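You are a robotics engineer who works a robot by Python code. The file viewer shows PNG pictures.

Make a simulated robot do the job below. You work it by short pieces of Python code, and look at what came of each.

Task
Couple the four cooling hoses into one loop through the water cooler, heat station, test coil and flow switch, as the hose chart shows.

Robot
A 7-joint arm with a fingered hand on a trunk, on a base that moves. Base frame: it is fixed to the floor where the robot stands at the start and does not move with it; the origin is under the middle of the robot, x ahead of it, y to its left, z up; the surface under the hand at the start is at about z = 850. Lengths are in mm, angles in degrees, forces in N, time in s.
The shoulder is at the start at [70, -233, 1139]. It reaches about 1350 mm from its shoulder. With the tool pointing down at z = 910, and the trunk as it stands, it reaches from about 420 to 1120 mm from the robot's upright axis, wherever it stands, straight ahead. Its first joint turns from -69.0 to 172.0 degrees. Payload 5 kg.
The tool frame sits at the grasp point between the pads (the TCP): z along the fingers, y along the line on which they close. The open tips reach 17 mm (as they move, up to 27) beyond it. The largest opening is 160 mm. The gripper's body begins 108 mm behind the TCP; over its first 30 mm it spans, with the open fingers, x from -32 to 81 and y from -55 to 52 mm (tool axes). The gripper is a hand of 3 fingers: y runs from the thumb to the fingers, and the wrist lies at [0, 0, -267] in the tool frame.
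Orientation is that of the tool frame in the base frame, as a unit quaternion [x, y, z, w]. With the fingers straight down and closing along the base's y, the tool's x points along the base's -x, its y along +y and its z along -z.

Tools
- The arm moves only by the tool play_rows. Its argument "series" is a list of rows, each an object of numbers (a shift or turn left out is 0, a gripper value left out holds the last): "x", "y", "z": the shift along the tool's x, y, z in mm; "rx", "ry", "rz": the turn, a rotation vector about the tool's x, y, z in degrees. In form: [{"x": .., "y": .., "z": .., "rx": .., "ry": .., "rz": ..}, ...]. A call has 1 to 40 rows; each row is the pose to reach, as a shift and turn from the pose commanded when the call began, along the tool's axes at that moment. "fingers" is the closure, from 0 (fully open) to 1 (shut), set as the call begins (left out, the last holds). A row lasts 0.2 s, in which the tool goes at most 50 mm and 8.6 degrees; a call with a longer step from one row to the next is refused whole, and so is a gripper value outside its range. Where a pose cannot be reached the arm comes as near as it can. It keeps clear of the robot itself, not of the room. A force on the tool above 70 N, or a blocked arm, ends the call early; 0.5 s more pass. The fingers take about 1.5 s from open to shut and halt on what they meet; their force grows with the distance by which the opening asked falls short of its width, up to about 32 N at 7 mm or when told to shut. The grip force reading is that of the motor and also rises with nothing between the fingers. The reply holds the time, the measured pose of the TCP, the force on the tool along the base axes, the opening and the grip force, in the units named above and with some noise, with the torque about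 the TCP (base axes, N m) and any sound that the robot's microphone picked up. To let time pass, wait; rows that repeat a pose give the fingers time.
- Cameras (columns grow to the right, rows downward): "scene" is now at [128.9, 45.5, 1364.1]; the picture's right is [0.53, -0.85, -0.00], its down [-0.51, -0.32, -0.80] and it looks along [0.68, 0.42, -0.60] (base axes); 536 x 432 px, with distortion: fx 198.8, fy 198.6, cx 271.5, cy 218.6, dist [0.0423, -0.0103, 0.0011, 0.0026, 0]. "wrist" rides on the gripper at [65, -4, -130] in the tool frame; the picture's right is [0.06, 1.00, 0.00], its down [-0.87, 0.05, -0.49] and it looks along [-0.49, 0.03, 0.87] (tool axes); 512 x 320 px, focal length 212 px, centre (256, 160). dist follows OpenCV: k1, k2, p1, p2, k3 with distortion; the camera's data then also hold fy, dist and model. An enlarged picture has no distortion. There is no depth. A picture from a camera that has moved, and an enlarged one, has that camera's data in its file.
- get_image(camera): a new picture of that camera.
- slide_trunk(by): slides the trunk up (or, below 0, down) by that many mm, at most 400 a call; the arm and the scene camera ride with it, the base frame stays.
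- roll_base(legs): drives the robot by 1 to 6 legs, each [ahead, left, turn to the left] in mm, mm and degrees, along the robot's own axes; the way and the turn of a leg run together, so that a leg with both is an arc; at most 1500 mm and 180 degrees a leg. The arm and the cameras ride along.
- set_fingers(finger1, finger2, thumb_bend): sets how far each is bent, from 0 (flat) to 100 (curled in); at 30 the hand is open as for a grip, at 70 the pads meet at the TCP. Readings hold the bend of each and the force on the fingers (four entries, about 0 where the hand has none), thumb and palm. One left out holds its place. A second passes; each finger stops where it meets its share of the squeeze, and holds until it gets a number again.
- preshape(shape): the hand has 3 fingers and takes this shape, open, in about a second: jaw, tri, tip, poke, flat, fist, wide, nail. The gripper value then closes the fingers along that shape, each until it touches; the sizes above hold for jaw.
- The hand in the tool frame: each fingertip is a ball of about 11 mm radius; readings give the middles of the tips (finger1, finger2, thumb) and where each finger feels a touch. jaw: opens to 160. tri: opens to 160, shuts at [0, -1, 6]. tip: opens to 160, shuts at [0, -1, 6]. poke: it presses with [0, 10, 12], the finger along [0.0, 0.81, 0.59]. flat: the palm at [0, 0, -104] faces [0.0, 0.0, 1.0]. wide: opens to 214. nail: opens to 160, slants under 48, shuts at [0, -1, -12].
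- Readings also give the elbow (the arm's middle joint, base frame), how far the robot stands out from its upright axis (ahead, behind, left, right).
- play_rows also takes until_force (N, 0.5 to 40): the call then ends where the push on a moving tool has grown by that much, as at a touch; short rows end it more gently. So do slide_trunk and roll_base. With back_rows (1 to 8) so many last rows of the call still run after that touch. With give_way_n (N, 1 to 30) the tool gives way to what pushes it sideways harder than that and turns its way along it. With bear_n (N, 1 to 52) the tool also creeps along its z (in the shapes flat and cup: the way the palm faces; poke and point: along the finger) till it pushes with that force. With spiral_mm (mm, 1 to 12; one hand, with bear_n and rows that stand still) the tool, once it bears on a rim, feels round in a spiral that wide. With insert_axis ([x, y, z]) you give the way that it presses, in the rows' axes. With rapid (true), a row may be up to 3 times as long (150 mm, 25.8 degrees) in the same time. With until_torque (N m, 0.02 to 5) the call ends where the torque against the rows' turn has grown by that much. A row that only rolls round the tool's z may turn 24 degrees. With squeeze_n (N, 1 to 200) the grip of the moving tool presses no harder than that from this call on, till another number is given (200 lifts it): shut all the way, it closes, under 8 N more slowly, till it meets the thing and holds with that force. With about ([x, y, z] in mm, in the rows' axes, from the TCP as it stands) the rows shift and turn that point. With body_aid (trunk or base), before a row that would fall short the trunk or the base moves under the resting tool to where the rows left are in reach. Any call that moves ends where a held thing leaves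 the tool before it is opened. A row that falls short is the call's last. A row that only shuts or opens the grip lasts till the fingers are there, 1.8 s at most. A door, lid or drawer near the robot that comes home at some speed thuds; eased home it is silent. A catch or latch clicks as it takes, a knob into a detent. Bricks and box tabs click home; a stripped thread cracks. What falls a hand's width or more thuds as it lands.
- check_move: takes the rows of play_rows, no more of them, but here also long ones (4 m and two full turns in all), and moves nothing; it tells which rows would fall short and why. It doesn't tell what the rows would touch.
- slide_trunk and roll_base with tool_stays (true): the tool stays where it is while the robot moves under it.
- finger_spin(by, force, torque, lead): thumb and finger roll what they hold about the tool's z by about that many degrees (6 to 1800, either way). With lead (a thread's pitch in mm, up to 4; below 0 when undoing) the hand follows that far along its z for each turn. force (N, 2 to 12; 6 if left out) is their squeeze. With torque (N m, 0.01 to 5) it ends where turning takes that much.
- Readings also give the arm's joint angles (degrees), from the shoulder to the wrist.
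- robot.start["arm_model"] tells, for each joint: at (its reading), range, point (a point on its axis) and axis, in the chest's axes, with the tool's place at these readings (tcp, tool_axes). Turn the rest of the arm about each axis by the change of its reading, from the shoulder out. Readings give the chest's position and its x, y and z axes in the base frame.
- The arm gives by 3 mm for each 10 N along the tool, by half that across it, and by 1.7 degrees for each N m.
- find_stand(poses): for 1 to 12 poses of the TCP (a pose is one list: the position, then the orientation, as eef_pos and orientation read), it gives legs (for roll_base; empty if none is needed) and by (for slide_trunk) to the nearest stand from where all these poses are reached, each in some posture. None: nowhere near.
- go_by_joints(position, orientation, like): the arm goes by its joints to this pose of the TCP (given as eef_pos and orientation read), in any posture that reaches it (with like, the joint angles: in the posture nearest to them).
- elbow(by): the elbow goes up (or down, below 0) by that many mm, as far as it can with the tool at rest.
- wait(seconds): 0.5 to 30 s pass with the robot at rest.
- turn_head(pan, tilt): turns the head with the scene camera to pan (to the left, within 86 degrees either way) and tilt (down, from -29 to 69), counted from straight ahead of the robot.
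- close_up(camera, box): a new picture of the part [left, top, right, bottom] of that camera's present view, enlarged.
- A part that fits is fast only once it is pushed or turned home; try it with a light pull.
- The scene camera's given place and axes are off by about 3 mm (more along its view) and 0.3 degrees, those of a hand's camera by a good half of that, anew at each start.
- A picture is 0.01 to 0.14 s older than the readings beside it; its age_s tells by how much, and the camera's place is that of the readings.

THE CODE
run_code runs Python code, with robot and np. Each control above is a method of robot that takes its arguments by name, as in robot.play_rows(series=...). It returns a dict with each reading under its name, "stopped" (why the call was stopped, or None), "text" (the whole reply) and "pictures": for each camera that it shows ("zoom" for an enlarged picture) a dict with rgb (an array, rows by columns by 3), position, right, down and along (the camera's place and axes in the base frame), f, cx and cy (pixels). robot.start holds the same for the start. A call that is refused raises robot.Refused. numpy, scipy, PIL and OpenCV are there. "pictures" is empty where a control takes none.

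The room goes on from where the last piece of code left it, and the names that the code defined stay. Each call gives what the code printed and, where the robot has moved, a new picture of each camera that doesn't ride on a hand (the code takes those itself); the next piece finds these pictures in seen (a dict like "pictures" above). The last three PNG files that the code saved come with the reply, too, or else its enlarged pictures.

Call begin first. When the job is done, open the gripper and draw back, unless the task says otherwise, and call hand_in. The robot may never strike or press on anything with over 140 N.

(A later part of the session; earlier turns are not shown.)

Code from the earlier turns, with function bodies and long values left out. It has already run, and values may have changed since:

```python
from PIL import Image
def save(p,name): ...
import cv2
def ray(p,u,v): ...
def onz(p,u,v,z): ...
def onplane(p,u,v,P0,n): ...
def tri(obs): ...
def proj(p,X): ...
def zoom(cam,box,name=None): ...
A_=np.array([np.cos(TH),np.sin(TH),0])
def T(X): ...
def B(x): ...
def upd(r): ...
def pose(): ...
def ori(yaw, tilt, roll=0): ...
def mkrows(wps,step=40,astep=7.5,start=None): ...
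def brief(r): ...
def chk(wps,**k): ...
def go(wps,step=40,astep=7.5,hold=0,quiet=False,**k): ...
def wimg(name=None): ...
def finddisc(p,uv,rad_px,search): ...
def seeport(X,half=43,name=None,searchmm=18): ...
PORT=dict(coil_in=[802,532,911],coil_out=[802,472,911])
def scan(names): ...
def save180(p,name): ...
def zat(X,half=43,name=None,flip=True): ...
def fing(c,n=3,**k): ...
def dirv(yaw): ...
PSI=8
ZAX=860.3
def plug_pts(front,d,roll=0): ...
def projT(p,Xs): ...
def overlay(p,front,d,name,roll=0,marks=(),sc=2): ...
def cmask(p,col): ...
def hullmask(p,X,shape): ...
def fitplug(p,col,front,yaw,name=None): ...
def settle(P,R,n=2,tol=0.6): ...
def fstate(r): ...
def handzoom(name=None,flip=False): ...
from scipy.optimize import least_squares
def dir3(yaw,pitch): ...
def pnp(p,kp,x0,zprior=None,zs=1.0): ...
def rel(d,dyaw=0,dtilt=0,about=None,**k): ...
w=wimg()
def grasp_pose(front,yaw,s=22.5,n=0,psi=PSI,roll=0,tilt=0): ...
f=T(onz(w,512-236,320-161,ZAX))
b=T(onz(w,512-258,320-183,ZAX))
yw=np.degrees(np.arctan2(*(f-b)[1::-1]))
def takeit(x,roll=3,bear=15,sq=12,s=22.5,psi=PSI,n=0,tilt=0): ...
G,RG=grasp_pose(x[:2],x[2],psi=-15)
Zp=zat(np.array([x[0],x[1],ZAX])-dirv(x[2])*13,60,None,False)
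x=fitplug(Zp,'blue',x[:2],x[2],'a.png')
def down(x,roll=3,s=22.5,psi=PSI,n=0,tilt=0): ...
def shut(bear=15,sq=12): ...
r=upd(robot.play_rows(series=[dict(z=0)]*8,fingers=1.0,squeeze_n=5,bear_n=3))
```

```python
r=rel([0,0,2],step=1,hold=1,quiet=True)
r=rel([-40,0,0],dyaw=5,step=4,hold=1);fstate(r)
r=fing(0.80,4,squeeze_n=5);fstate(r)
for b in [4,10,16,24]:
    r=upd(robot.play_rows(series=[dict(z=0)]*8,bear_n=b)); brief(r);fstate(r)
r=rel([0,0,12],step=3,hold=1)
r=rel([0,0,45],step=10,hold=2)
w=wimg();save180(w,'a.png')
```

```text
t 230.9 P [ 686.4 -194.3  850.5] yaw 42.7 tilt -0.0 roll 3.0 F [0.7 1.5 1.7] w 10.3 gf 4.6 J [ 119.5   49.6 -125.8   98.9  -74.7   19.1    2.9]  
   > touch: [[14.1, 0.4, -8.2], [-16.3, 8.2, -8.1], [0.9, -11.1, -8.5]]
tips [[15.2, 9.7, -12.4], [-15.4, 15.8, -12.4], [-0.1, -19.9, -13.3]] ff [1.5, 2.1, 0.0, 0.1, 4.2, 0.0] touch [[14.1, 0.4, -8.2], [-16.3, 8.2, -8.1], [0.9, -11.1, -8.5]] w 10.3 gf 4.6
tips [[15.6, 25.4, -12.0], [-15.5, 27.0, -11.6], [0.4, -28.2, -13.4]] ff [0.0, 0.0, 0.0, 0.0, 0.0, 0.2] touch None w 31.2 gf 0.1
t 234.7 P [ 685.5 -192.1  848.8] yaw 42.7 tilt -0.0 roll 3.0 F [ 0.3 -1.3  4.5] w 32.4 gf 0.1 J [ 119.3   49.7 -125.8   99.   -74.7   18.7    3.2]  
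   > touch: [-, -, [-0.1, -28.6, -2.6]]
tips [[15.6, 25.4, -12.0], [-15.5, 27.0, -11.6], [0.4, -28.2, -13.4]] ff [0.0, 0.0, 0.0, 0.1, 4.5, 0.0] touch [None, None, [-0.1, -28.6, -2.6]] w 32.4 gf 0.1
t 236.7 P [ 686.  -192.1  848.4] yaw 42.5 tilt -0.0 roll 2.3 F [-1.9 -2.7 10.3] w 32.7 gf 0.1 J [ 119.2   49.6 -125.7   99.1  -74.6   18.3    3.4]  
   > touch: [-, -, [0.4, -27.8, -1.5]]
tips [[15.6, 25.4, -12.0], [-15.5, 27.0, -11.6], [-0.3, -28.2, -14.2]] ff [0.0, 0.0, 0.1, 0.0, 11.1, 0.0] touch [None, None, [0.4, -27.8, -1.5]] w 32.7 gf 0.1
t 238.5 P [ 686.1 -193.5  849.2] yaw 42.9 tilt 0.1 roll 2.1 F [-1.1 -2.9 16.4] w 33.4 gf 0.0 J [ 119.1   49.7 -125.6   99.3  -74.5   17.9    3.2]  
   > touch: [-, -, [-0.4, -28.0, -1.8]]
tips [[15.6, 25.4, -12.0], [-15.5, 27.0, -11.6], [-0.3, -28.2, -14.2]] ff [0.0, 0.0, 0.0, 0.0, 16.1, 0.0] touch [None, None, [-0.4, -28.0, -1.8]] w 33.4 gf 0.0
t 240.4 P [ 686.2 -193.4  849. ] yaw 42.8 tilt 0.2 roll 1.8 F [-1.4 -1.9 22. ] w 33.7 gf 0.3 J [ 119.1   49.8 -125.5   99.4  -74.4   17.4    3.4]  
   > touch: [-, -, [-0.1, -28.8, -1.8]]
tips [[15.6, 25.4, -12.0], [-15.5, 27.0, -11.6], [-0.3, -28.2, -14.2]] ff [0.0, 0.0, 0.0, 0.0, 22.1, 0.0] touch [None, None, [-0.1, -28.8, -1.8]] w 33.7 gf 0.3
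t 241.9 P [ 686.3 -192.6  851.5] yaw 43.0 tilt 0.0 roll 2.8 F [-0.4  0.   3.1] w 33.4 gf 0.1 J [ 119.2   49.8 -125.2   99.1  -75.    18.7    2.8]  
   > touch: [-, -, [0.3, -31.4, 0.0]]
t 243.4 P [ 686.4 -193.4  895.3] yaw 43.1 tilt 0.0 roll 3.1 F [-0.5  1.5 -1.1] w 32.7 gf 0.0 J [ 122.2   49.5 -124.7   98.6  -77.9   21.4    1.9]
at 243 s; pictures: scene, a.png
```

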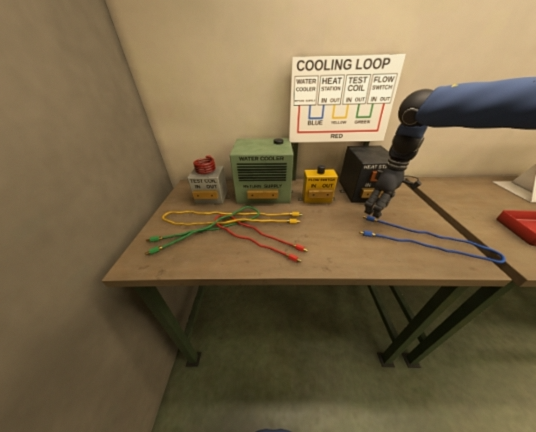

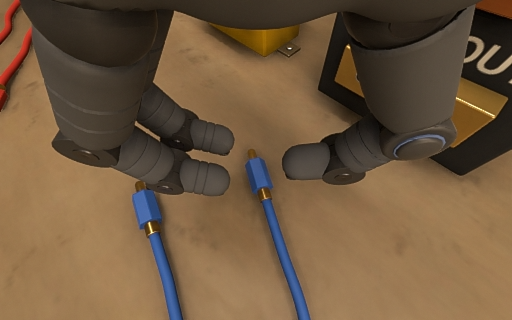

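```python
f=T(onz(w,512-255,320-163,ZAX));b=T(onz(w,512-263,320-190,ZAX));yw=np.degrees(np.arctan2(*(f-b)[1::-1]));print(f,b,yw)
Zp=zat(f-dirv(yw)*13,60,None,False)
x=fitplug(Zp,'blue',f,yw);print(x)
r=fing(0.81,3,squeeze_n=5)
r=down(x,roll=0.5,s=35.5,psi=0,n=1.5)
r=upd(robot.play_rows(series=[dict(z=0)]*8,fingers=1.0,squeeze_n=5,bear_n=6)); brief(r);fstate(r)
def handzoom(name=None,flip=False):
    z=zoom('wrist',[256-80,168-50,256+80,168+50])
    if name: (save180 if flip else save)(z,name)
    return z
ims=[handzoom()['rgb']]
r=rel([0,0,12],step=1.2,hold=2);fstate(r);ims.append(handzoom()['rgb'])
for s in [10,16]:
    r=upd(robot.play_rows(series=[dict(z=0)]*8,fingers=1.0,squeeze_n=s)); brief(r);fstate(r);ims.append(handzoom()['rgb'])
Image.fromarray(np.vstack([np.hstack(ims[i:i+2]) for i in (0,2)])).save('a.png')
```

```text
[ 702.6 -172.1  860.3] [ 689.7 -195.7  860.3] 61.20993907827471
[ 702.4 -172.    61.8]
t 246.5 P [ 684.  -202.1  857.3] yaw 61.3 tilt -0.1 roll 0.6 F [-0.2  0.3  0.3] w 30.3 gf 0.0 J [ 121.3   49.9 -127.2  100.5  -74.7   17.2  -15. ]  
t 249.0 P [ 684.3 -201.5  847.4] yaw 61.3 tilt -0.2 roll 0.6 F [-0.  -1.2  4.8] w 30.7 gf 0.1 J [ 120.5   49.9 -127.2  100.4  -74.2   16.6  -14.9]  
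   > touch: [[12.7, 19.3, -0.3], [-18.0, 19.5, -0.9], [-0.5, -26.8, -2.3]]
tips [[14.4, 26.0, -12.4], [-15.1, 26.3, -12.0], [-0.5, -26.9, -14.3]] ff [1.7, 0.6, 0.0, 0.0, 2.6, 0.0] touch [[12.7, 19.3, -0.3], [-18.0, 19.5, -0.9], [-0.5, -26.8, -2.3]] w 30.7 gf 0.1
t 251.1 P [ 684.8 -201.2  847.3] yaw 61.3 tilt -0.2 roll 0.6 F [-0.  -0.6  4.5] w 7.4 gf 4.7 J [ 120.4   49.9 -127.1  100.4  -74.3   16.6  -14.9]  
   > touch: [[15.2, 6.2, -2.1], [-15.8, 7.8, -9.4], [0.3, -12.8, -7.7]]
tips [[15.4, 6.5, -12.2], [-15.7, 14.8, -12.1], [0.0, -19.3, -13.7]] ff [2.5, 1.9, 0.0, 0.0, 5.5, 0.1] touch [[15.2, 6.2, -2.1], [-15.8, 7.8, -9.4], [0.3, -12.8, -7.7]] w 7.4 gf 4.7
t 253.5 P [ 684.1 -202.4  858.2] yaw 61.3 tilt -0.1 roll 0.6 F [0.2 0.2 0.3] w 6.0 gf 4.9 J [ 121.1   50.  -126.8  100.4  -75.1   17.1  -15.1]  
   > touch: [-, [-16.3, 6.1, -8.5], [0.2, -9.5, -10.9]]
tips [[14.9, 6.8, -11.1], [-15.2, 14.3, -12.4], [-0.2, -18.6, -12.6]] ff [0.0, 1.5, 0.1, 0.0, 3.5, 0.0] touch [None, [-16.3, 6.1, -8.5], [0.2, -9.5, -10.9]] w 6.0 gf 4.9
t 255.2 P [ 684.1 -202.4  858.1] yaw 61.3 tilt -0.1 roll 0.6 F [ 0.1  0.7 -0.4] w 3.3 gf 9.7 J [ 121.1   50.  -126.8  100.4  -75.1   17.1  -15.1]  
   > touch: [-, [-14.9, 6.2, -8.1], [-0.8, -8.7, -10.0]]
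tips [[14.9, 6.8, -11.1], [-15.2, 14.3, -12.4], [-0.2, -18.6, -13.2]] ff [0.1, 3.6, 0.0, 0.0, 7.2, 0.0] touch [None, [-14.9, 6.2, -8.1], [-0.8, -8.7, -10.0]] w 3.3 gf 9.7
t 256.9 P [ 684.1 -202.4  858.1] yaw 61.3 tilt -0.1 roll 0.6 F [-0.8  0.4 -0.4] w 1.6 gf 15.7 J [ 121.1   50.  -126.8  100.4  -75.1   17.1  -15.1]  
   > touch: [-, [-14.9, 4.6, -7.9], [-1.4, -8.8, -9.4]]
tips [[14.8, 5.8, -11.2], [-14.7, 13.0, -13.1], [0.2, -16.9, -12.4]] ff [0.1, 6.7, 0.0, 0.0, 12.5, 0.1] touch [None, [-14.9, 4.6, -7.9], [-1.4, -8.8, -9.4]] w 1.6 gf 15.7
at 257 s; pictures: scene, a.png
```

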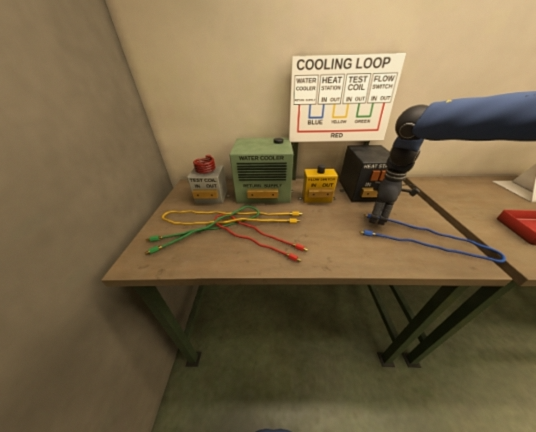

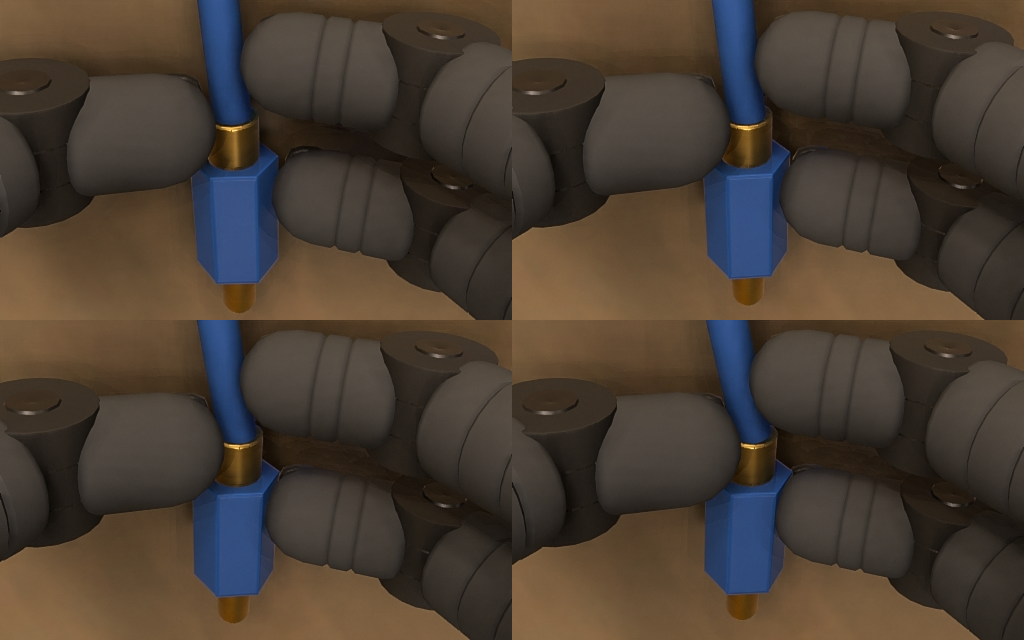

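```python
P,R=pose();Pt=T(P)
r=go([(B([Pt[0],Pt[1],900]),R),(B([725,-198,899]),ori(0,0))],step=8,astep=3.5,hold=2);fstate(r)
Zi=zoom('wrist',[250-60,188-37,250+60,188+38])
def up2(p,name): Image.fromarray(cv2.resize(p['rgb'],None,fx=2,fy=2,interpolation=cv2.INTER_CUBIC)).save(name)
up2(Zi,'a.png')
def szoom(X,name=None,h=30):
    s=robot.get_image(camera='scene')['pictures']['scene'];uv=proj(s,B(X))
    return zoom('scene',[uv[0]-h,uv[1]-h*.8,uv[0]+h,uv[1]+h*.8],name)
Zs=szoom([760,-198,910],'b.png')
```

```text
t 262.2 P [ 724.4 -196.9  899.8] yaw 0.6 tilt 0.2 roll 0.1 F [-0.2 -0.6 -0.3] w 1.4 gf 15.6 J [ 121.2   46.9 -124.3   94.1  -77.9   19.5   42.6]  
   > touch: [-, [-14.4, 5.6, -8.8], [-1.3, -7.9, -9.4]]
tips [[14.8, 5.8, -11.2], [-14.3, 13.2, -10.4], [0.2, -15.0, -13.0]] ff [0.0, 7.1, 0.0, 0.0, 13.2, 0.0] touch [None, [-14.4, 5.6, -8.8], [-1.3, -7.9, -9.4]] w 1.4 gf 15.6
at 262 s; pictures: scene, a.png, b.png
```

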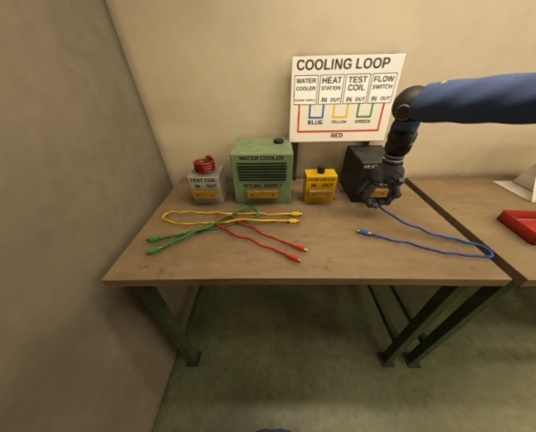

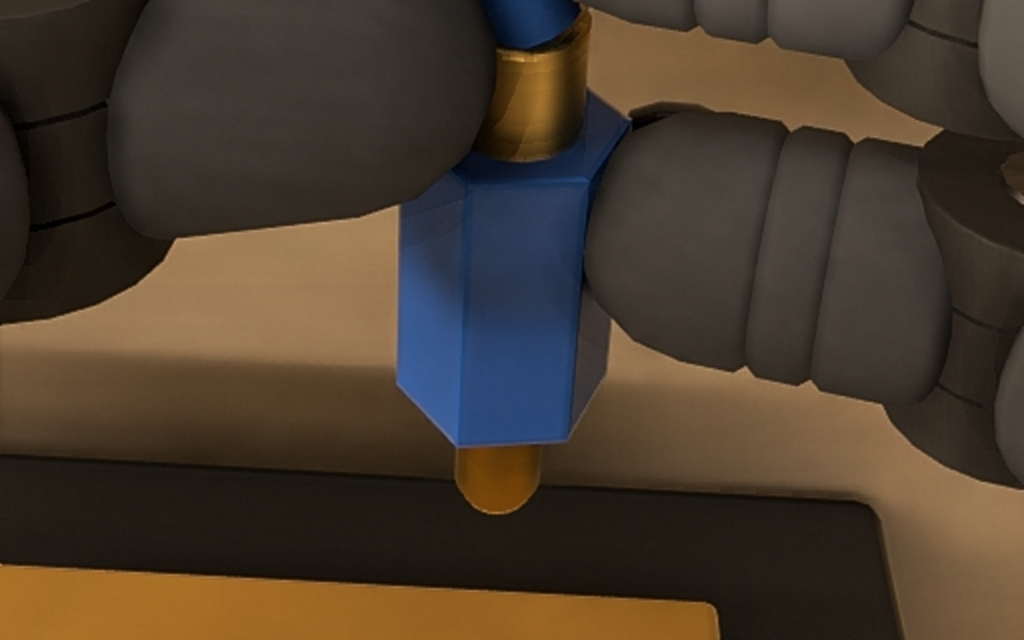

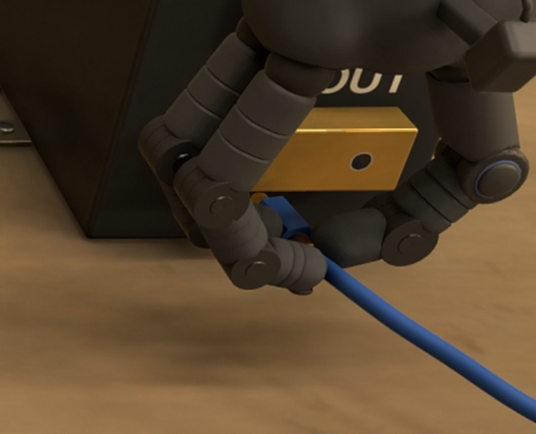

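```python
def plug_pts(front,d,roll=0,R=9.3,Lb=27):
    d=np.array(d,float);d/=np.linalg.norm(d);n=np.cross([0,0,1.],d);n/=np.linalg.norm(n);u=np.cross(d,n)
    def ring(s,r,k,ph=0): 
        a=np.arange(k)*2*np.pi/k+ph
        return np.array(front)[None]-d[None]*s+r*(np.cos(a)[:,None]*n+np.sin(a)[:,None]*u)
    ph=np.radians(roll)
    return dict(f=ring(0,R,6,ph),b=ring(Lb,R,6,ph),t=ring(-14,2.8,16),t2=ring(-12.5,3.7,16),t0=ring(0,3.7,16),fe=ring(37,5.3,16),fe0=ring(27,5.3,16))
def pnp2(p,kp2,x0,zprior=None,zs=1.0,sprior=30):
    def res(x):
        d=dir3(x[3],x[4]);P=plug_pts(x[:3],d,x[5]);out=[]
        for (k,i),uv in kp2.items(): out+=list(projT(p,[P[k][i]])[0]-((np.array(uv)+0.5)/2-0.5))
        if zprior is not None: out.append((x[2]-sprior*d[2]-zprior)/zs)
        return np.array(out)
    s=least_squares(res,x0);return s.x,np.sqrt(np.mean(s.fun**2))
kp={('b',2):(467,183),('b',1):(586,180),('b',0):(632,122),('b',5):(588,88),('f',2):(457,446),('f',1):(568,441),('f',0):(607,371),('f',3):(397,383),('t',4):(497,514)}
Pt=T(pose()[0]);print(Pt)
for zp in [None,Pt[2]+10]:
    xi,e=pnp2(Zi,kp,[760,-197,909,0,0,0],zp,0.3);print(xi,e)
overlay(Zi,xi[:3],dir3(xi[3],xi[4]),'a.png',xi[5])
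ref=handzoom(); ref=dict(ref); ref['rgb']=ims[0]; up2(ref,'b.png')
o=seeport(PORT['h_in']); print(T(onplane(*o[:3],B([801,0,0]),A_)),PORT['h_in'])
```

```text
[ 724.4 -196.9  899.8]
[ 763.7 -199.   903.9    0.2   -1.2   -3.8] 2.9268525529949665
[ 760.8 -199.2  907.4    0.3   -3.1   -3.9] 3.2158505500706402
[ 801.  -196.8  908.7] [ 800.8 -198.1  909.9]
at 262 s; pictures: a.png, b.png
```

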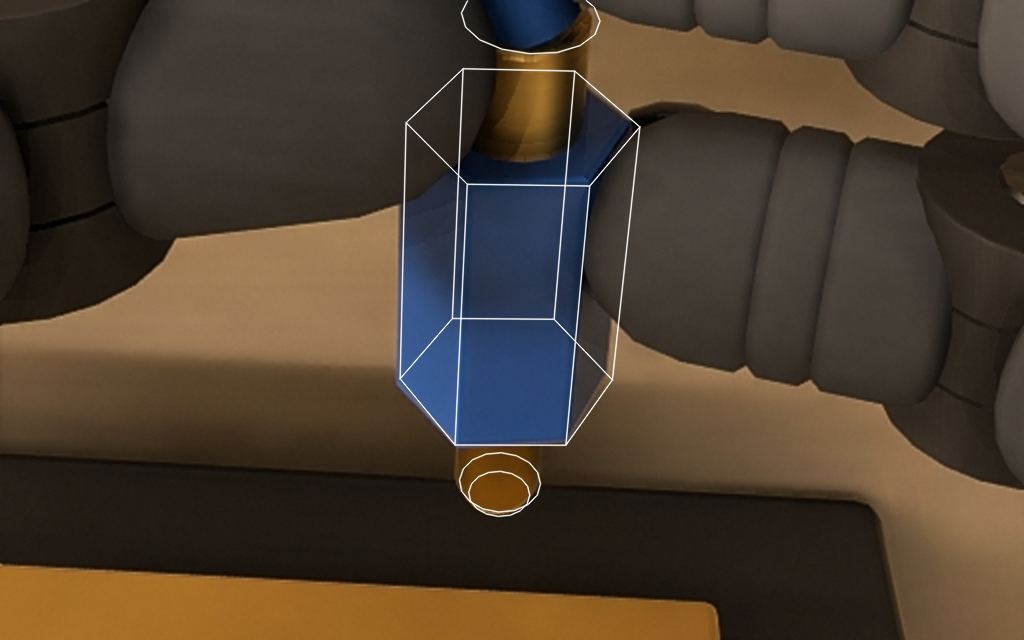

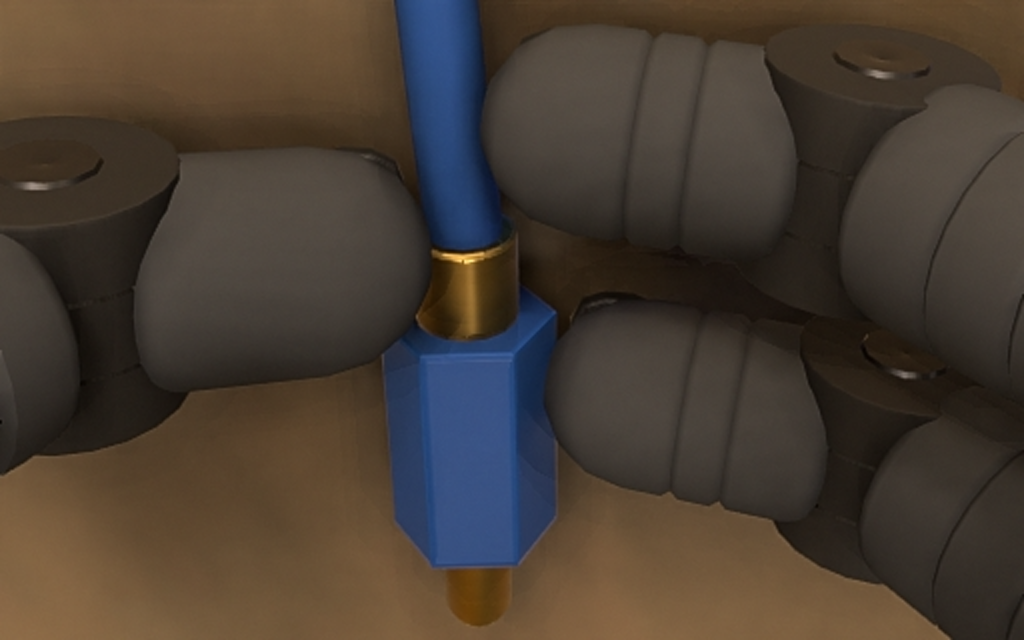

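```python
kp.pop(('b',5))
kr={('b',2):(421,360),('b',1):(514,359),('b',0):(557,314),('f',2):(435,566),('f',1):(517,565),('f',0):(556,515),('f',3):(395,518),('t',4):(479,625)}
for zp in [None,Pt[2]+10,Pt[2]+12]:
    xr,e=pnp2(ref,kr,[760,-197,909,0,0,0],zp,0.1);print('ref',xr,e,'tip',xr[:3]+14*dir3(xr[3],xr[4]))
    xi,e=pnp2(Zi,kp,[760,-197,909,0,0,0],zp,0.1);print('now',xi,e,'tip',xi[:3]+14*dir3(xi[3],xi[4]))
```

```text
ref [ 761.3 -198.3  910.6    5.    -0.    -0.9] 0.3654609258802747 tip [ 775.3 -197.   910.6]
now [ 761.2 -199.4  906.8    0.9   -2.8   -7.3] 0.5241742237419551 tip [ 775.2 -199.2  906.1]
ref [ 761.9 -198.2  910.     5.     0.3   -0.9] 0.385681027965188 tip [ 775.8 -197.   910.1]
now [ 760.2 -199.5  908.     1.    -3.4   -7.3] 0.6474200086822853 tip [ 774.1 -199.2  907.1]
ref [ 760.5 -198.3  911.5    5.    -0.5   -0.9] 0.4267991461568387 tip [ 774.4 -197.1  911.4]
now [ 758.8 -199.5  909.5    1.    -4.3   -7.3] 1.0505359450516973 tip [ 772.8 -199.3  908.5]
at 262 s; pictures: none, as the robot has not moved
```

```python
def toolpt(X):
    P,R=pose(); return R.T@(B(X)-P)
tip=np.array([775.0,-199.2,906.3]);TIP=toolpt(tip);print(TIP)
r=rel([21,2.4,2.0],dyaw=-0.9,dtilt=2.9,about=TIP,step=5,hold=3);fstate(r)
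def tipzoom(name='a.png'):
    Zi=zoom('wrist',[250-60,192-37,250+60,192+38]); up2(Zi,name); return Zi
Zi=tipzoom()
def aimcheck(Zi,port):
    P,R=pose();tip=T(P+R@TIP)
    b=finddisc(Zi,proj(Zi,B(PORT[port])),5.2*Zi['f']/165,80)
    if b is None: print('no disc',tip);return None
    H=T(onplane(Zi,b[1][0]+.5,b[1][1]+.5,B([801,0,0]),A_));print('tip',tip,'hole',H,'px',b[1],b[2]);return H-tip
print(aimcheck(Zi,'h_in'))
```

```text
[-50.6  -2.8  -6.3]
t 263.9 P [ 746.2 -194.6  898.6] yaw -0.7 tilt 3.1 roll -0.1 F [-0.1 -0.1 -0.3] w 1.4 gf 16.2 J [ 120.6   46.5 -124.2   93.4  -75.5   17.2   44.4]  
   > touch: [-, [-14.6, 6.0, -8.7], [-0.4, -8.1, -9.4]]
tips [[14.8, 5.8, -11.2], [-14.3, 13.2, -10.4], [0.2, -15.0, -13.0]] ff [0.0, 7.1, 0.1, 0.1, 13.2, 0.0] touch [None, [-14.6, 6.0, -8.7], [-0.4, -8.1, -9.4]] w 1.4 gf 16.2
tip [ 796.4 -198.   907.6] hole [ 801.  -198.9  907.1] px [249.5 257.4] [20.4 28.2]
[ 4.6 -0.9 -0.5]
at 264 s; pictures: scene, a.png
```

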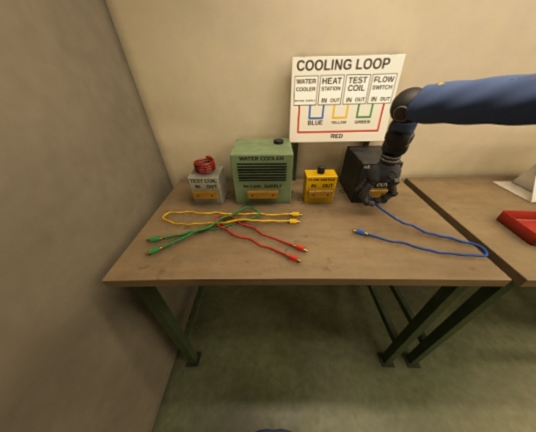

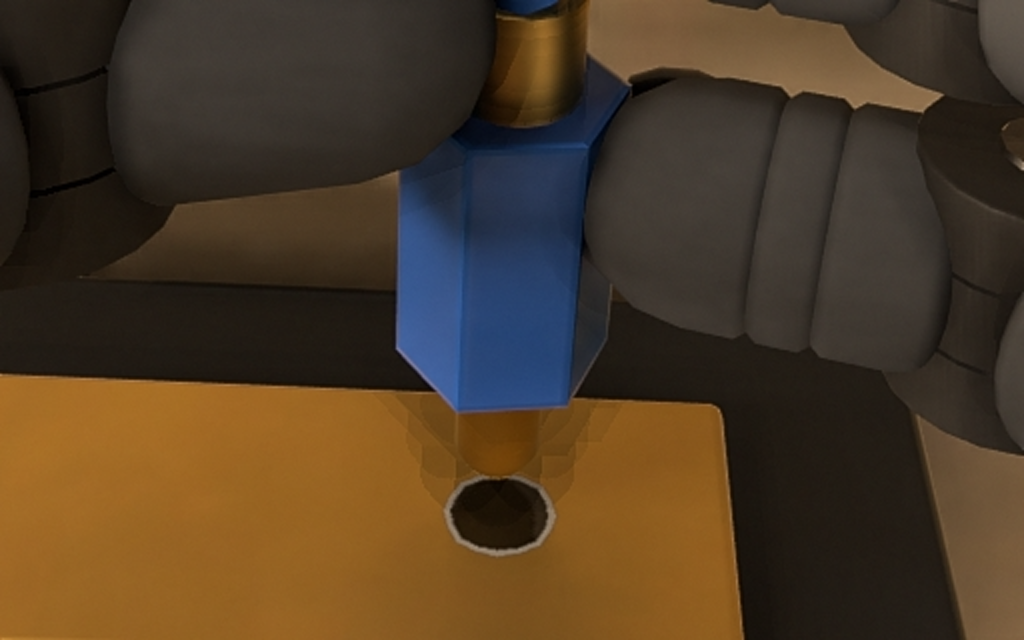

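```python
def tocam(p,X): d=B(X)-p['position']; return np.array([d@p['right'],d@p['down'],d@p['along']])
def fromcam(p,c): return T(p['position']+c[0]*p['right']+c[1]*p['down']+c[2]*p['along'])
kp={('b',2):(467,150),('b',1):(586,147),('b',0):(631,89),('f',2):(456,412),('f',1):(568,407),('f',0):(606,338),('f',3):(397,349),('t',4):(497,479)}
xi,e=pnp2(Zi,kp,[780,-197,909,0,0,0]);tip=xi[:3]+14*dir3(xi[3],xi[4]);print(xi,e,tip)
P,R=pose();print(R.T@(Zi['position']-P), T(Zi['position']), toolpt(tip))
for i in range(4):
    rr=robot.get_image(camera='wrist');print(T(rr['pictures']['wrist']['position']),rr.get('eef_pos'))
```

```text
[ 782.2 -199.3  904.6   -0.4    0.1   -7.4] 0.5255427575933446 [ 796.2 -199.4  904.6]
[  65.4   -5.3 -129.8] [ 673.8 -198.8 1024.6] [-50.2  -4.2  -3.3]
[ 673.8 -198.8 1024.6] None
[ 673.8 -198.8 1024.6] None
[ 673.8 -198.8 1024.6] None
[ 673.8 -198.8 1024.6] None
at 264 s; pictures: none, as the robot has not moved
```

```python
TIPC=tocam(Zi,tip)
r=rel([2,0.5,2.7],step=2,hold=3)
Zi=tipzoom('a.png')
r=rel([16,0,0],step=0.8,until_force=3);fstate(r)
Zi=tipzoom('b.png');print(fromcam(Zi,TIPC))
```

```text
t 265.0 P [ 748.5 -193.8  901.6] yaw -0.7 tilt 3.1 roll -0.1 F [-0.1 -0.6  0.1] w 1.4 gf 15.8 J [ 120.7   46.2 -124.1   93.1  -75.7   17.4   44.3]  
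   > touch: [-, [-15.1, 6.1, -7.9], [-1.5, -8.3, -9.9]]
t 267.3 P [ 753.9 -193.8  901.5] yaw -0.8 tilt 3.3 roll 0.0 F [-0.1 -1.  -0.3] w 1.4 gf 15.7 J [ 120.4   45.8 -123.9   92.3  -75.7   17.5   43.9] STOP stopped in row 9: the force on the tool changed by as much as was asked; the commanded pose now lies on the row's line, as far along as the tool got
   > touch: [-, [-14.6, 5.3, -8.5], [-1.7, -8.6, -9.4]]
tips [[14.8, 5.8, -11.2], [-15.0, 13.4, -12.2], [0.2, -15.0, -13.0]] ff [0.0, 7.0, 0.0, 0.1, 14.4, 0.0] touch [None, [-14.6, 5.3, -8.5], [-1.7, -8.6, -9.4]] w 1.4 gf 15.7
[ 802.6 -197.6  908. ]
at 267 s; pictures: scene, a.png, b.png
```

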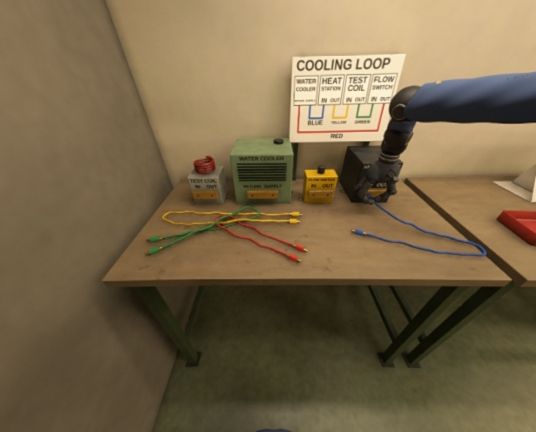

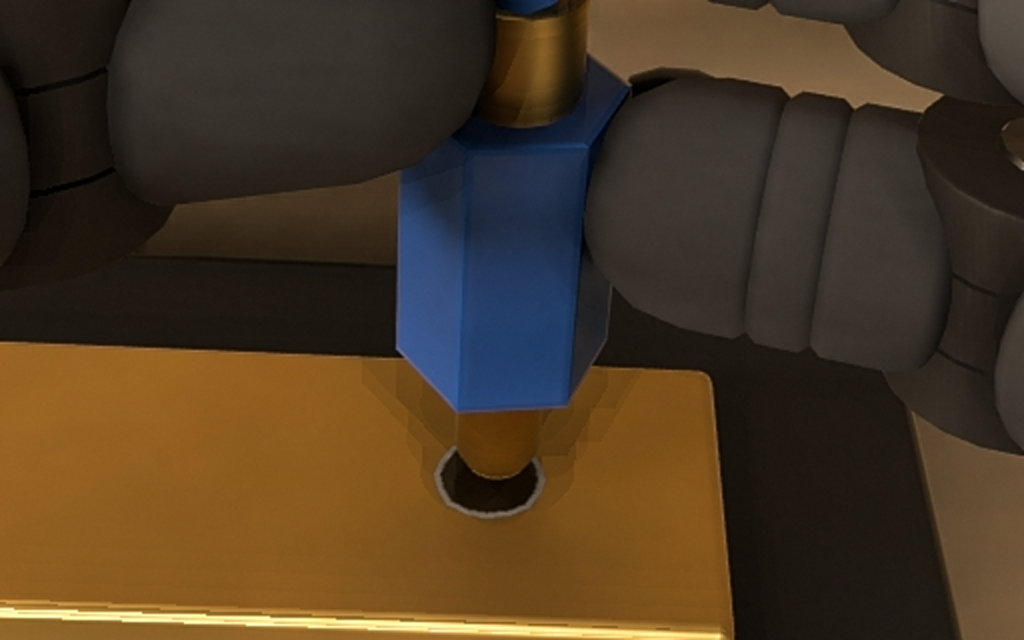

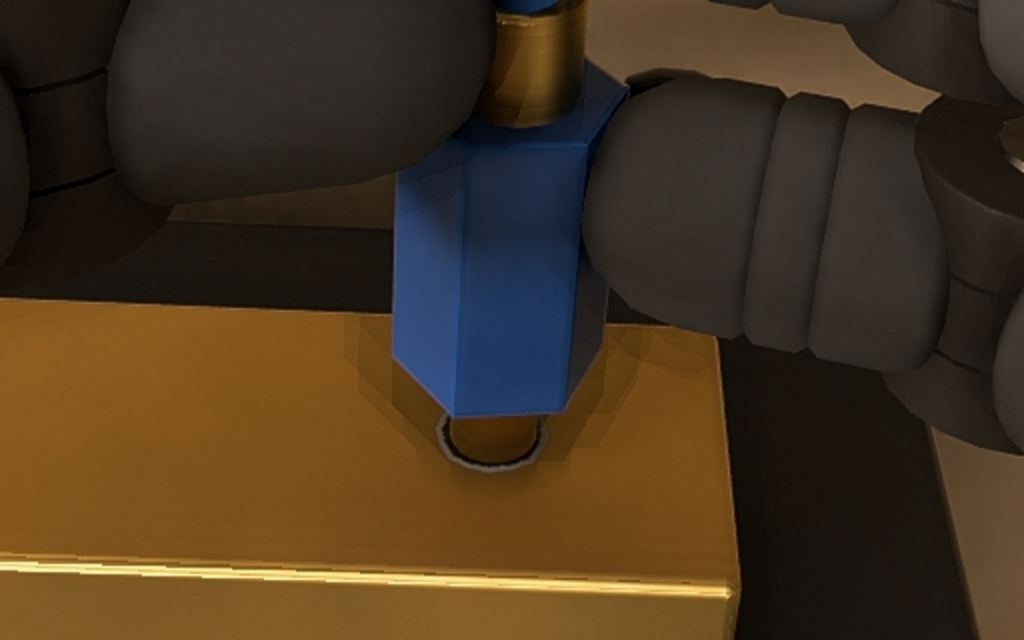

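```python
r=rel([0,-0.3,0.5],hold=1,quiet=True)
r=rel([13,0,0],step=0.8,until_force=8,hold=2);fstate(r);print(r['text'][-400:])
Zi=tipzoom('a.png');print(fromcam(Zi,TIPC))
```

```text
t 270.7 P [ 757.9 -194.4  903.2] yaw -0.7 tilt 3.1 roll 0.0 F [-1.8  0.3 -0.3] w 0.8 gf 16.0 J [ 120.1   45.5 -123.8   91.4  -75.8   17.7   43.4] STOP stopped in row 11: the force on the tool changed by as much as was asked; the commanded pose now lies on the row's line, as far along as the tool got
   > touch: [-, [-15.7, 5.3, -8.9], [-2.1, -8.7, -10.4]]
tips [[14.8, 7.1, -10.2], [-14.5, 12.8, -10.9], [-0.3, -16.5, -12.8]] ff [0.1, 7.8, 0.1, 0.0, 14.1, 0.1] touch [None, [-15.7, 5.3, -8.9], [-2.1, -8.7, -10.4]] w 0.8 gf 16.0
409.0]
robot x, y, heading: [-155.6, 170.8, 21.1]
stands out: [884.0, 280.0, 280.0, 719.0]
chest position: [-147.2, 170.0, 1139.3]
chest axes: [[0.9331, 0.3596, -0.0044], [-0.3596, 0.9331, 0.0048], [0.0058, -0.0028, 1.0]]
head pan, tilt: [-0.1, 37.9]
stopped in row 11: the force on the tool changed by as much as was asked; the commanded pose now lies on the row's line, as far along as the tool got
[ 807.3 -198.6  910.1]
at 271 s; pictures: scene, a.png
```

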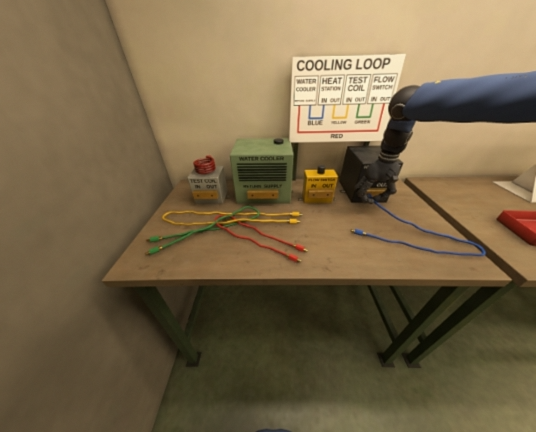

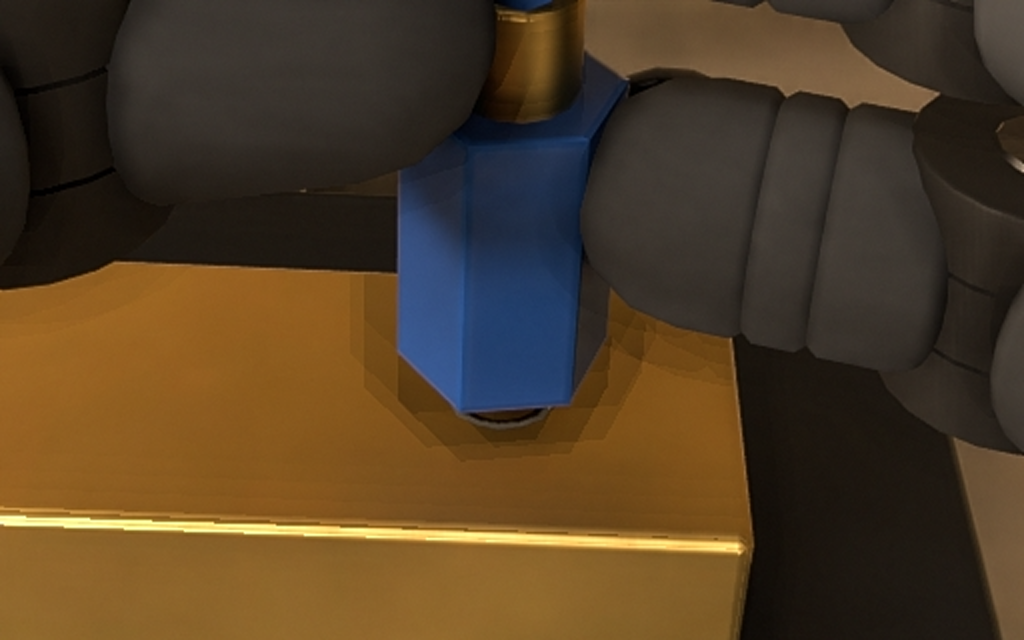

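```python
r=rel([14,0,0],step=0.8,until_force=20,hold=2);fstate(r);print(r['text'][-500:])
Zi=tipzoom('a.png');print(fromcam(Zi,TIPC))
```

```text
t 274.6 P [ 764.9 -195.1  901.4] yaw -0.9 tilt 3.2 roll -0.1 F [-5.3  0.3  2.1] w 0.8 gf 16.1 J [ 119.7   45.2 -123.5   90.4  -75.8   17.7   42.9] STOP stopped in row 17: the force on the tool changed by as much as was asked; the commanded pose now lies on the row's line, as far along as the tool got
   > touch: [-, [-15.5, 4.2, -8.8], [-1.9, -9.8, -9.9]]
   > heard: snap
tips [[14.8, 7.1, -10.2], [-14.5, 12.8, -10.9], [-0.3, -16.4, -13.0]] ff [0.0, 8.4, 0.0, 0.1, 15.2, 0.0] touch [None, [-15.5, 4.2, -8.8], [-1.9, -9.8, -9.9]] w 0.8 gf 16.1
llow a turn about the tool's z of: [130.0, -220.0]
trunk travel left (down, up): [-531.0, 409.0]
robot x, y, heading: [-155.5, 170.8, 21.1]
stands out: [889.0, 280.0, 280.0, 716.0]
chest position: [-146.0, 169.6, 1140.3]
chest axes: [[0.933, 0.3599, -0.0039], [-0.3598, 0.933, 0.0046], [0.0053, -0.0029, 1.0]]
head pan, tilt: [-0.1, 37.9]
heard: snap
stopped in row 17: the force on the tool changed by as much as was asked; the commanded pose now lies on the row's line, as far along as the tool got
[ 814.5 -198.2  910.2]
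at 275 s; pictures: scene, a.png
```

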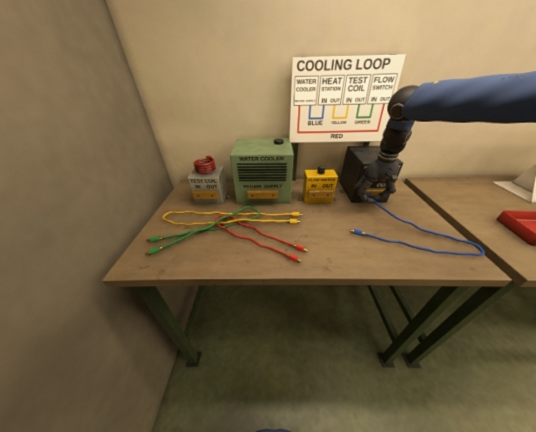

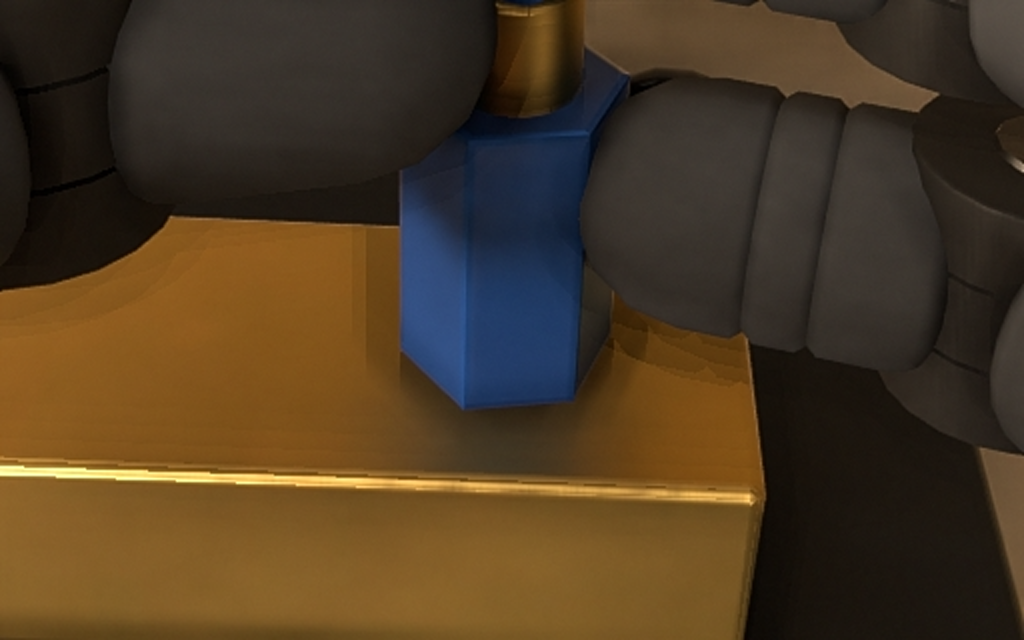

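```python
def pulltest():
    r=rel([-2,0,0],step=0.5,hold=3,quiet=True); print('f0',T(r['mean force']),T(r['eef_pos']))
    r=rel([-1.5,0,0],step=0.5,hold=3,quiet=True); print('f1',T(r['mean force']),T(r['eef_pos']))
    if T(r['mean force'])[0]<3:
        r=rel([-1.0,0,0],step=0.5,hold=3,quiet=True); print('f2',T(r['mean force']),T(r['eef_pos']))
    return r
r=pulltest();Zi=tipzoom('a.png')
r=rel([1.5,0,0],step=0.5,hold=1)
r=fing(0.80,5,squeeze_n=5);brief(r)
r=rel([-10,0,60],step=10,hold=2)
w=wimg();save180(w,'b.png')
szoom([770,-198,910],'c.png');
```

```text
f0 [ 2.1 -2.2  0.2] [ 762.9 -195.   903.6]
f1 [ 5.9 -0.9  0.6] [ 762.6 -194.9  903.4]
t 278.7 P [ 762.8 -195.   903.2] yaw -0.8 tilt 3.1 roll -0.1 F [ 0.7 -0.4  2.4] w 0.2 gf 7.9 J [ 119.7   45.1 -123.4   90.4  -76.    17.8   43. ]  
   > touch: [-, [-15.1, 5.6, -9.4], [-1.6, -8.7, -8.6]]
t 280.6 P [ 763.9 -193.6  902.2] yaw -0.8 tilt 3.0 roll -0.2 F [ 0.1 -0.3  0.5] w 32.7 gf 0.1 J [ 119.6   45.1 -123.4   90.4  -76.    17.8   43. ]  
t 282.6 P [ 753.6 -193.9  961.5] yaw -0.8 tilt 3.0 roll -0.2 F [ 0.1 -1.  -0.7] w 32.7 gf 0.0 J [ 125.6   44.3 -126.    91.1  -77.6   21.9   42.7]
at 283 s; pictures: scene, a.png, b.png, c.png
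```

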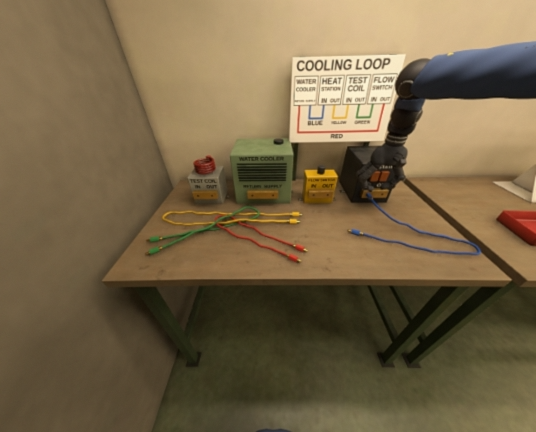

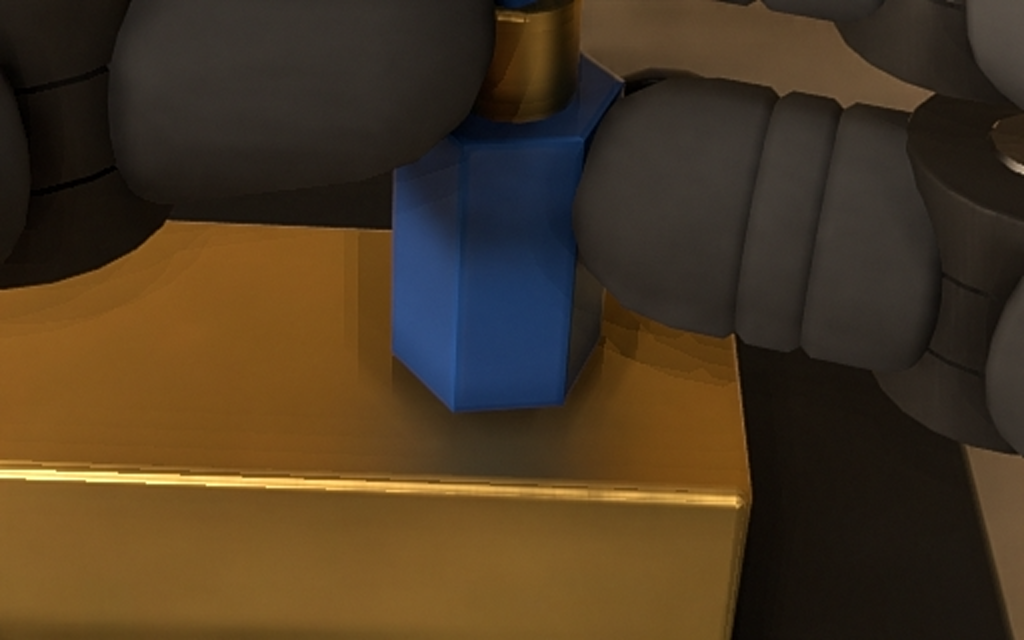

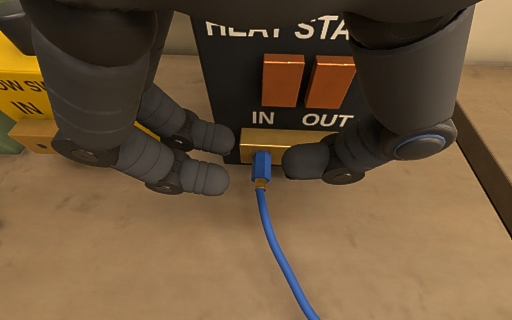

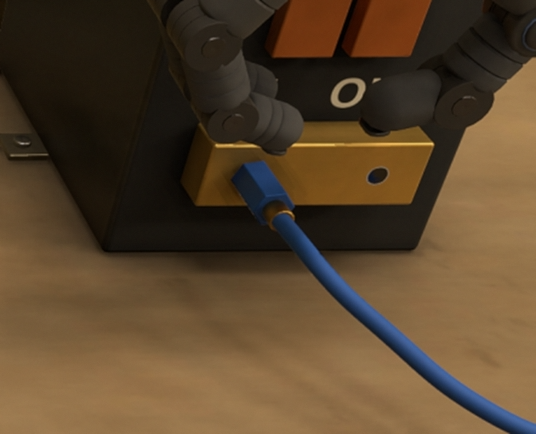

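```python
def toolray(p,u,v):
    # ray in tool frame from nominal camera mount
    c=np.array([65,-4,-130.]);P,R=pose()
    hz=handzoom()
    d=hz['right']*(u-p['cx'])/p['f']+hz['down']*(v-p['cy'])/p['f']+hz['along']
    return c,R.T@d
def onx(p,u,v,x):
    c,d=toolray(p,u,v);return c+d*(x-c[0])/d[0]
for x_ in [10,12,14]:
    print(x_,'thumb',onx(ref,22.5,81,x_),'edge',onx(ref,90,81,x_),onx(ref,22.5,58,x_),'| f1',onx(ref,441,29,15+x_),onx(ref,383,29,15+x_),'| f2',onx(ref,451,176,-15+x_))
r=go([(B([650,-100,1000]),ori(0,0))],hold=2)
r=fing(0.9,4)
Zs=szoom([650,-100,1030],'a.png',h=45)
```

```text
10 thumb [ 10.  -42.9 -17.5] edge [ 10. -31. -16.] [ 10.  -45.9  -7.4] | f1 [ 25.   31.  -18.5] [ 25.   20.6 -20.2] | f2 [ -5.   39.  -18.5]
12 thumb [ 12.  -41.5 -21.6] edge [ 12.  -30.  -20.1] [ 12.  -44.4 -11.8] | f1 [ 27.   29.3 -24.1] [ 27.   19.4 -25.7] | f2 [ -3.   37.8 -21.7]
14 thumb [ 14.  -40.1 -25.7] edge [ 14.  -29.  -24.3] [ 14.  -42.9 -16.3] | f1 [ 29.   27.5 -29.7] [ 29.   18.1 -31.2] | f2 [ -1.   36.5 -24.9]
t 284.1 P [ 648.5 -101.1  998.8] yaw 0.3 tilt 0.0 roll 0.1 F [ 0.3  0.2 -0.2] w 32.7 gf 0.2 J [ 134.8   42.4 -128.6  107.4  -75.3   28.1   57.3]
at 286 s; pictures: scene, a.png
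```

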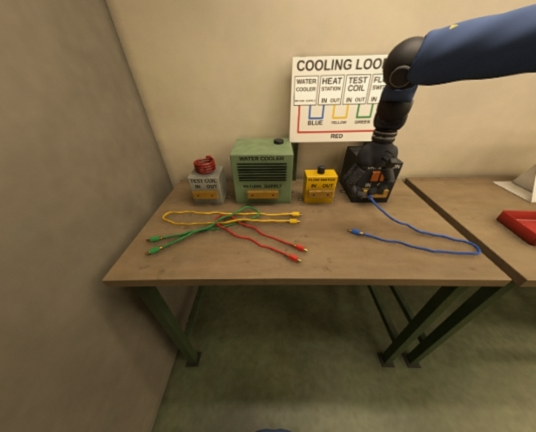

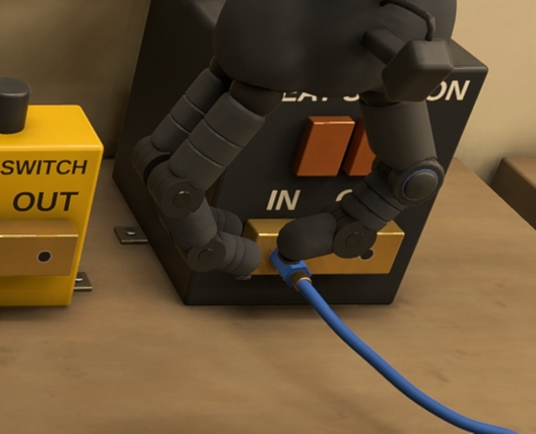

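```python
r=upd(robot.preshape(shape='jaw')); r=fing(0.76,3)
wp=[(B([680,60,980]),ori(-50,0)),(B([693,140,940]),ori(-85,0))]
c=chk(wp)
r=go(wp,hold=2); print([l for l in r['text'].split('\n') if 'allow' in l])
w=wimg();up2(w,'a.png')
```

```text
12 every row is in reach
fingertips at the last pose, as now bent (base frame): [[617.0, 406.0, 936.0], [630.0, 379.0, 936.0], [569.0, 366.0, 937.0]]
t 292.7 P [694.4 140.  940.6] yaw -85.2 tilt 0.1 roll -0.1 F [0.6 0.2 0.7] w 40.5 gf 0.0 J [ 121.    23.5 -116.5  100.1  -72.1   25.3  159.2]  
["joints allow a turn about the tool's z of: [10.0, -340.0]"]
at 293 s; pictures: scene, a.png
```

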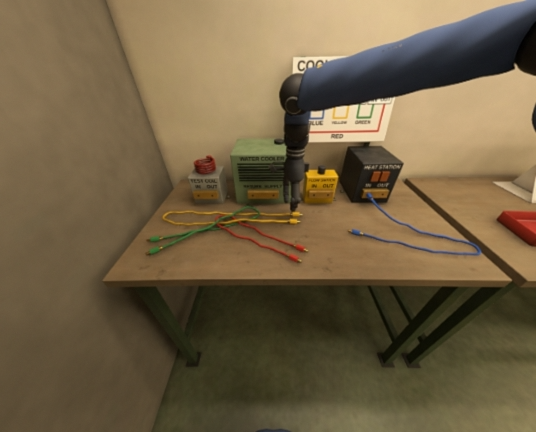

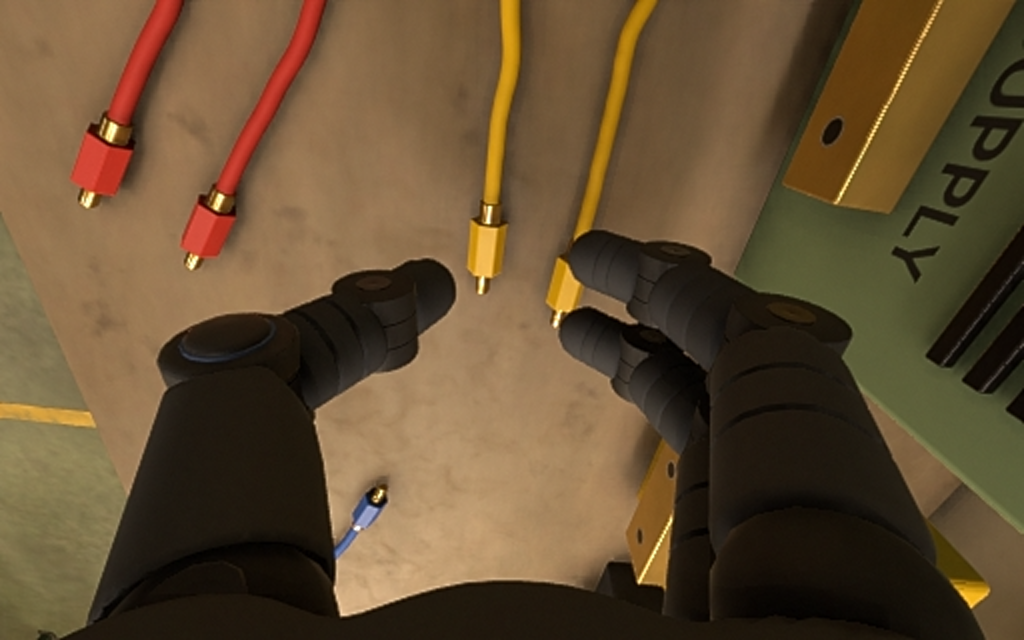

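```python
def guess(w,uf,ub):
    f=T(onz(w,uf[0]/2,uf[1]/2,ZAX));b=T(onz(w,ub[0]/2,ub[1]/2,ZAX));return f,np.degrees(np.arctan2(*(f-b)[1::-1]))
def locate(col,f,yw,name=None):
    Zp=zat(np.array([f[0],f[1],ZAX])-dirv(yw)*13,55,None,False)
    x=fitplug(Zp,col,f,yw,name);print(col,x);return x
y2=locate('yellow',*guess(w,(484,276),(488,226)),'a.png')
y1=locate('yellow',*guess(w,(559,308),(573,262)))
r1=locate('red',*guess(w,(198,252),(216,212)),'b.png')
r2=locate('red',*guess(w,(95,187),(109,143)))
print(guess(w,(559,308),(573,262)))
```

```text
yellow [681.3 113.1 -89.2]
yellow [726.8  98.4 -92.9]
red [ 532.5  105.  -118.8]
red [ 488.7  131.7 -122.1]
(array([725.9,  97. , 860.3]), np.float64(-93.77076313515813))
at 293 s; pictures: a.png, b.png
```

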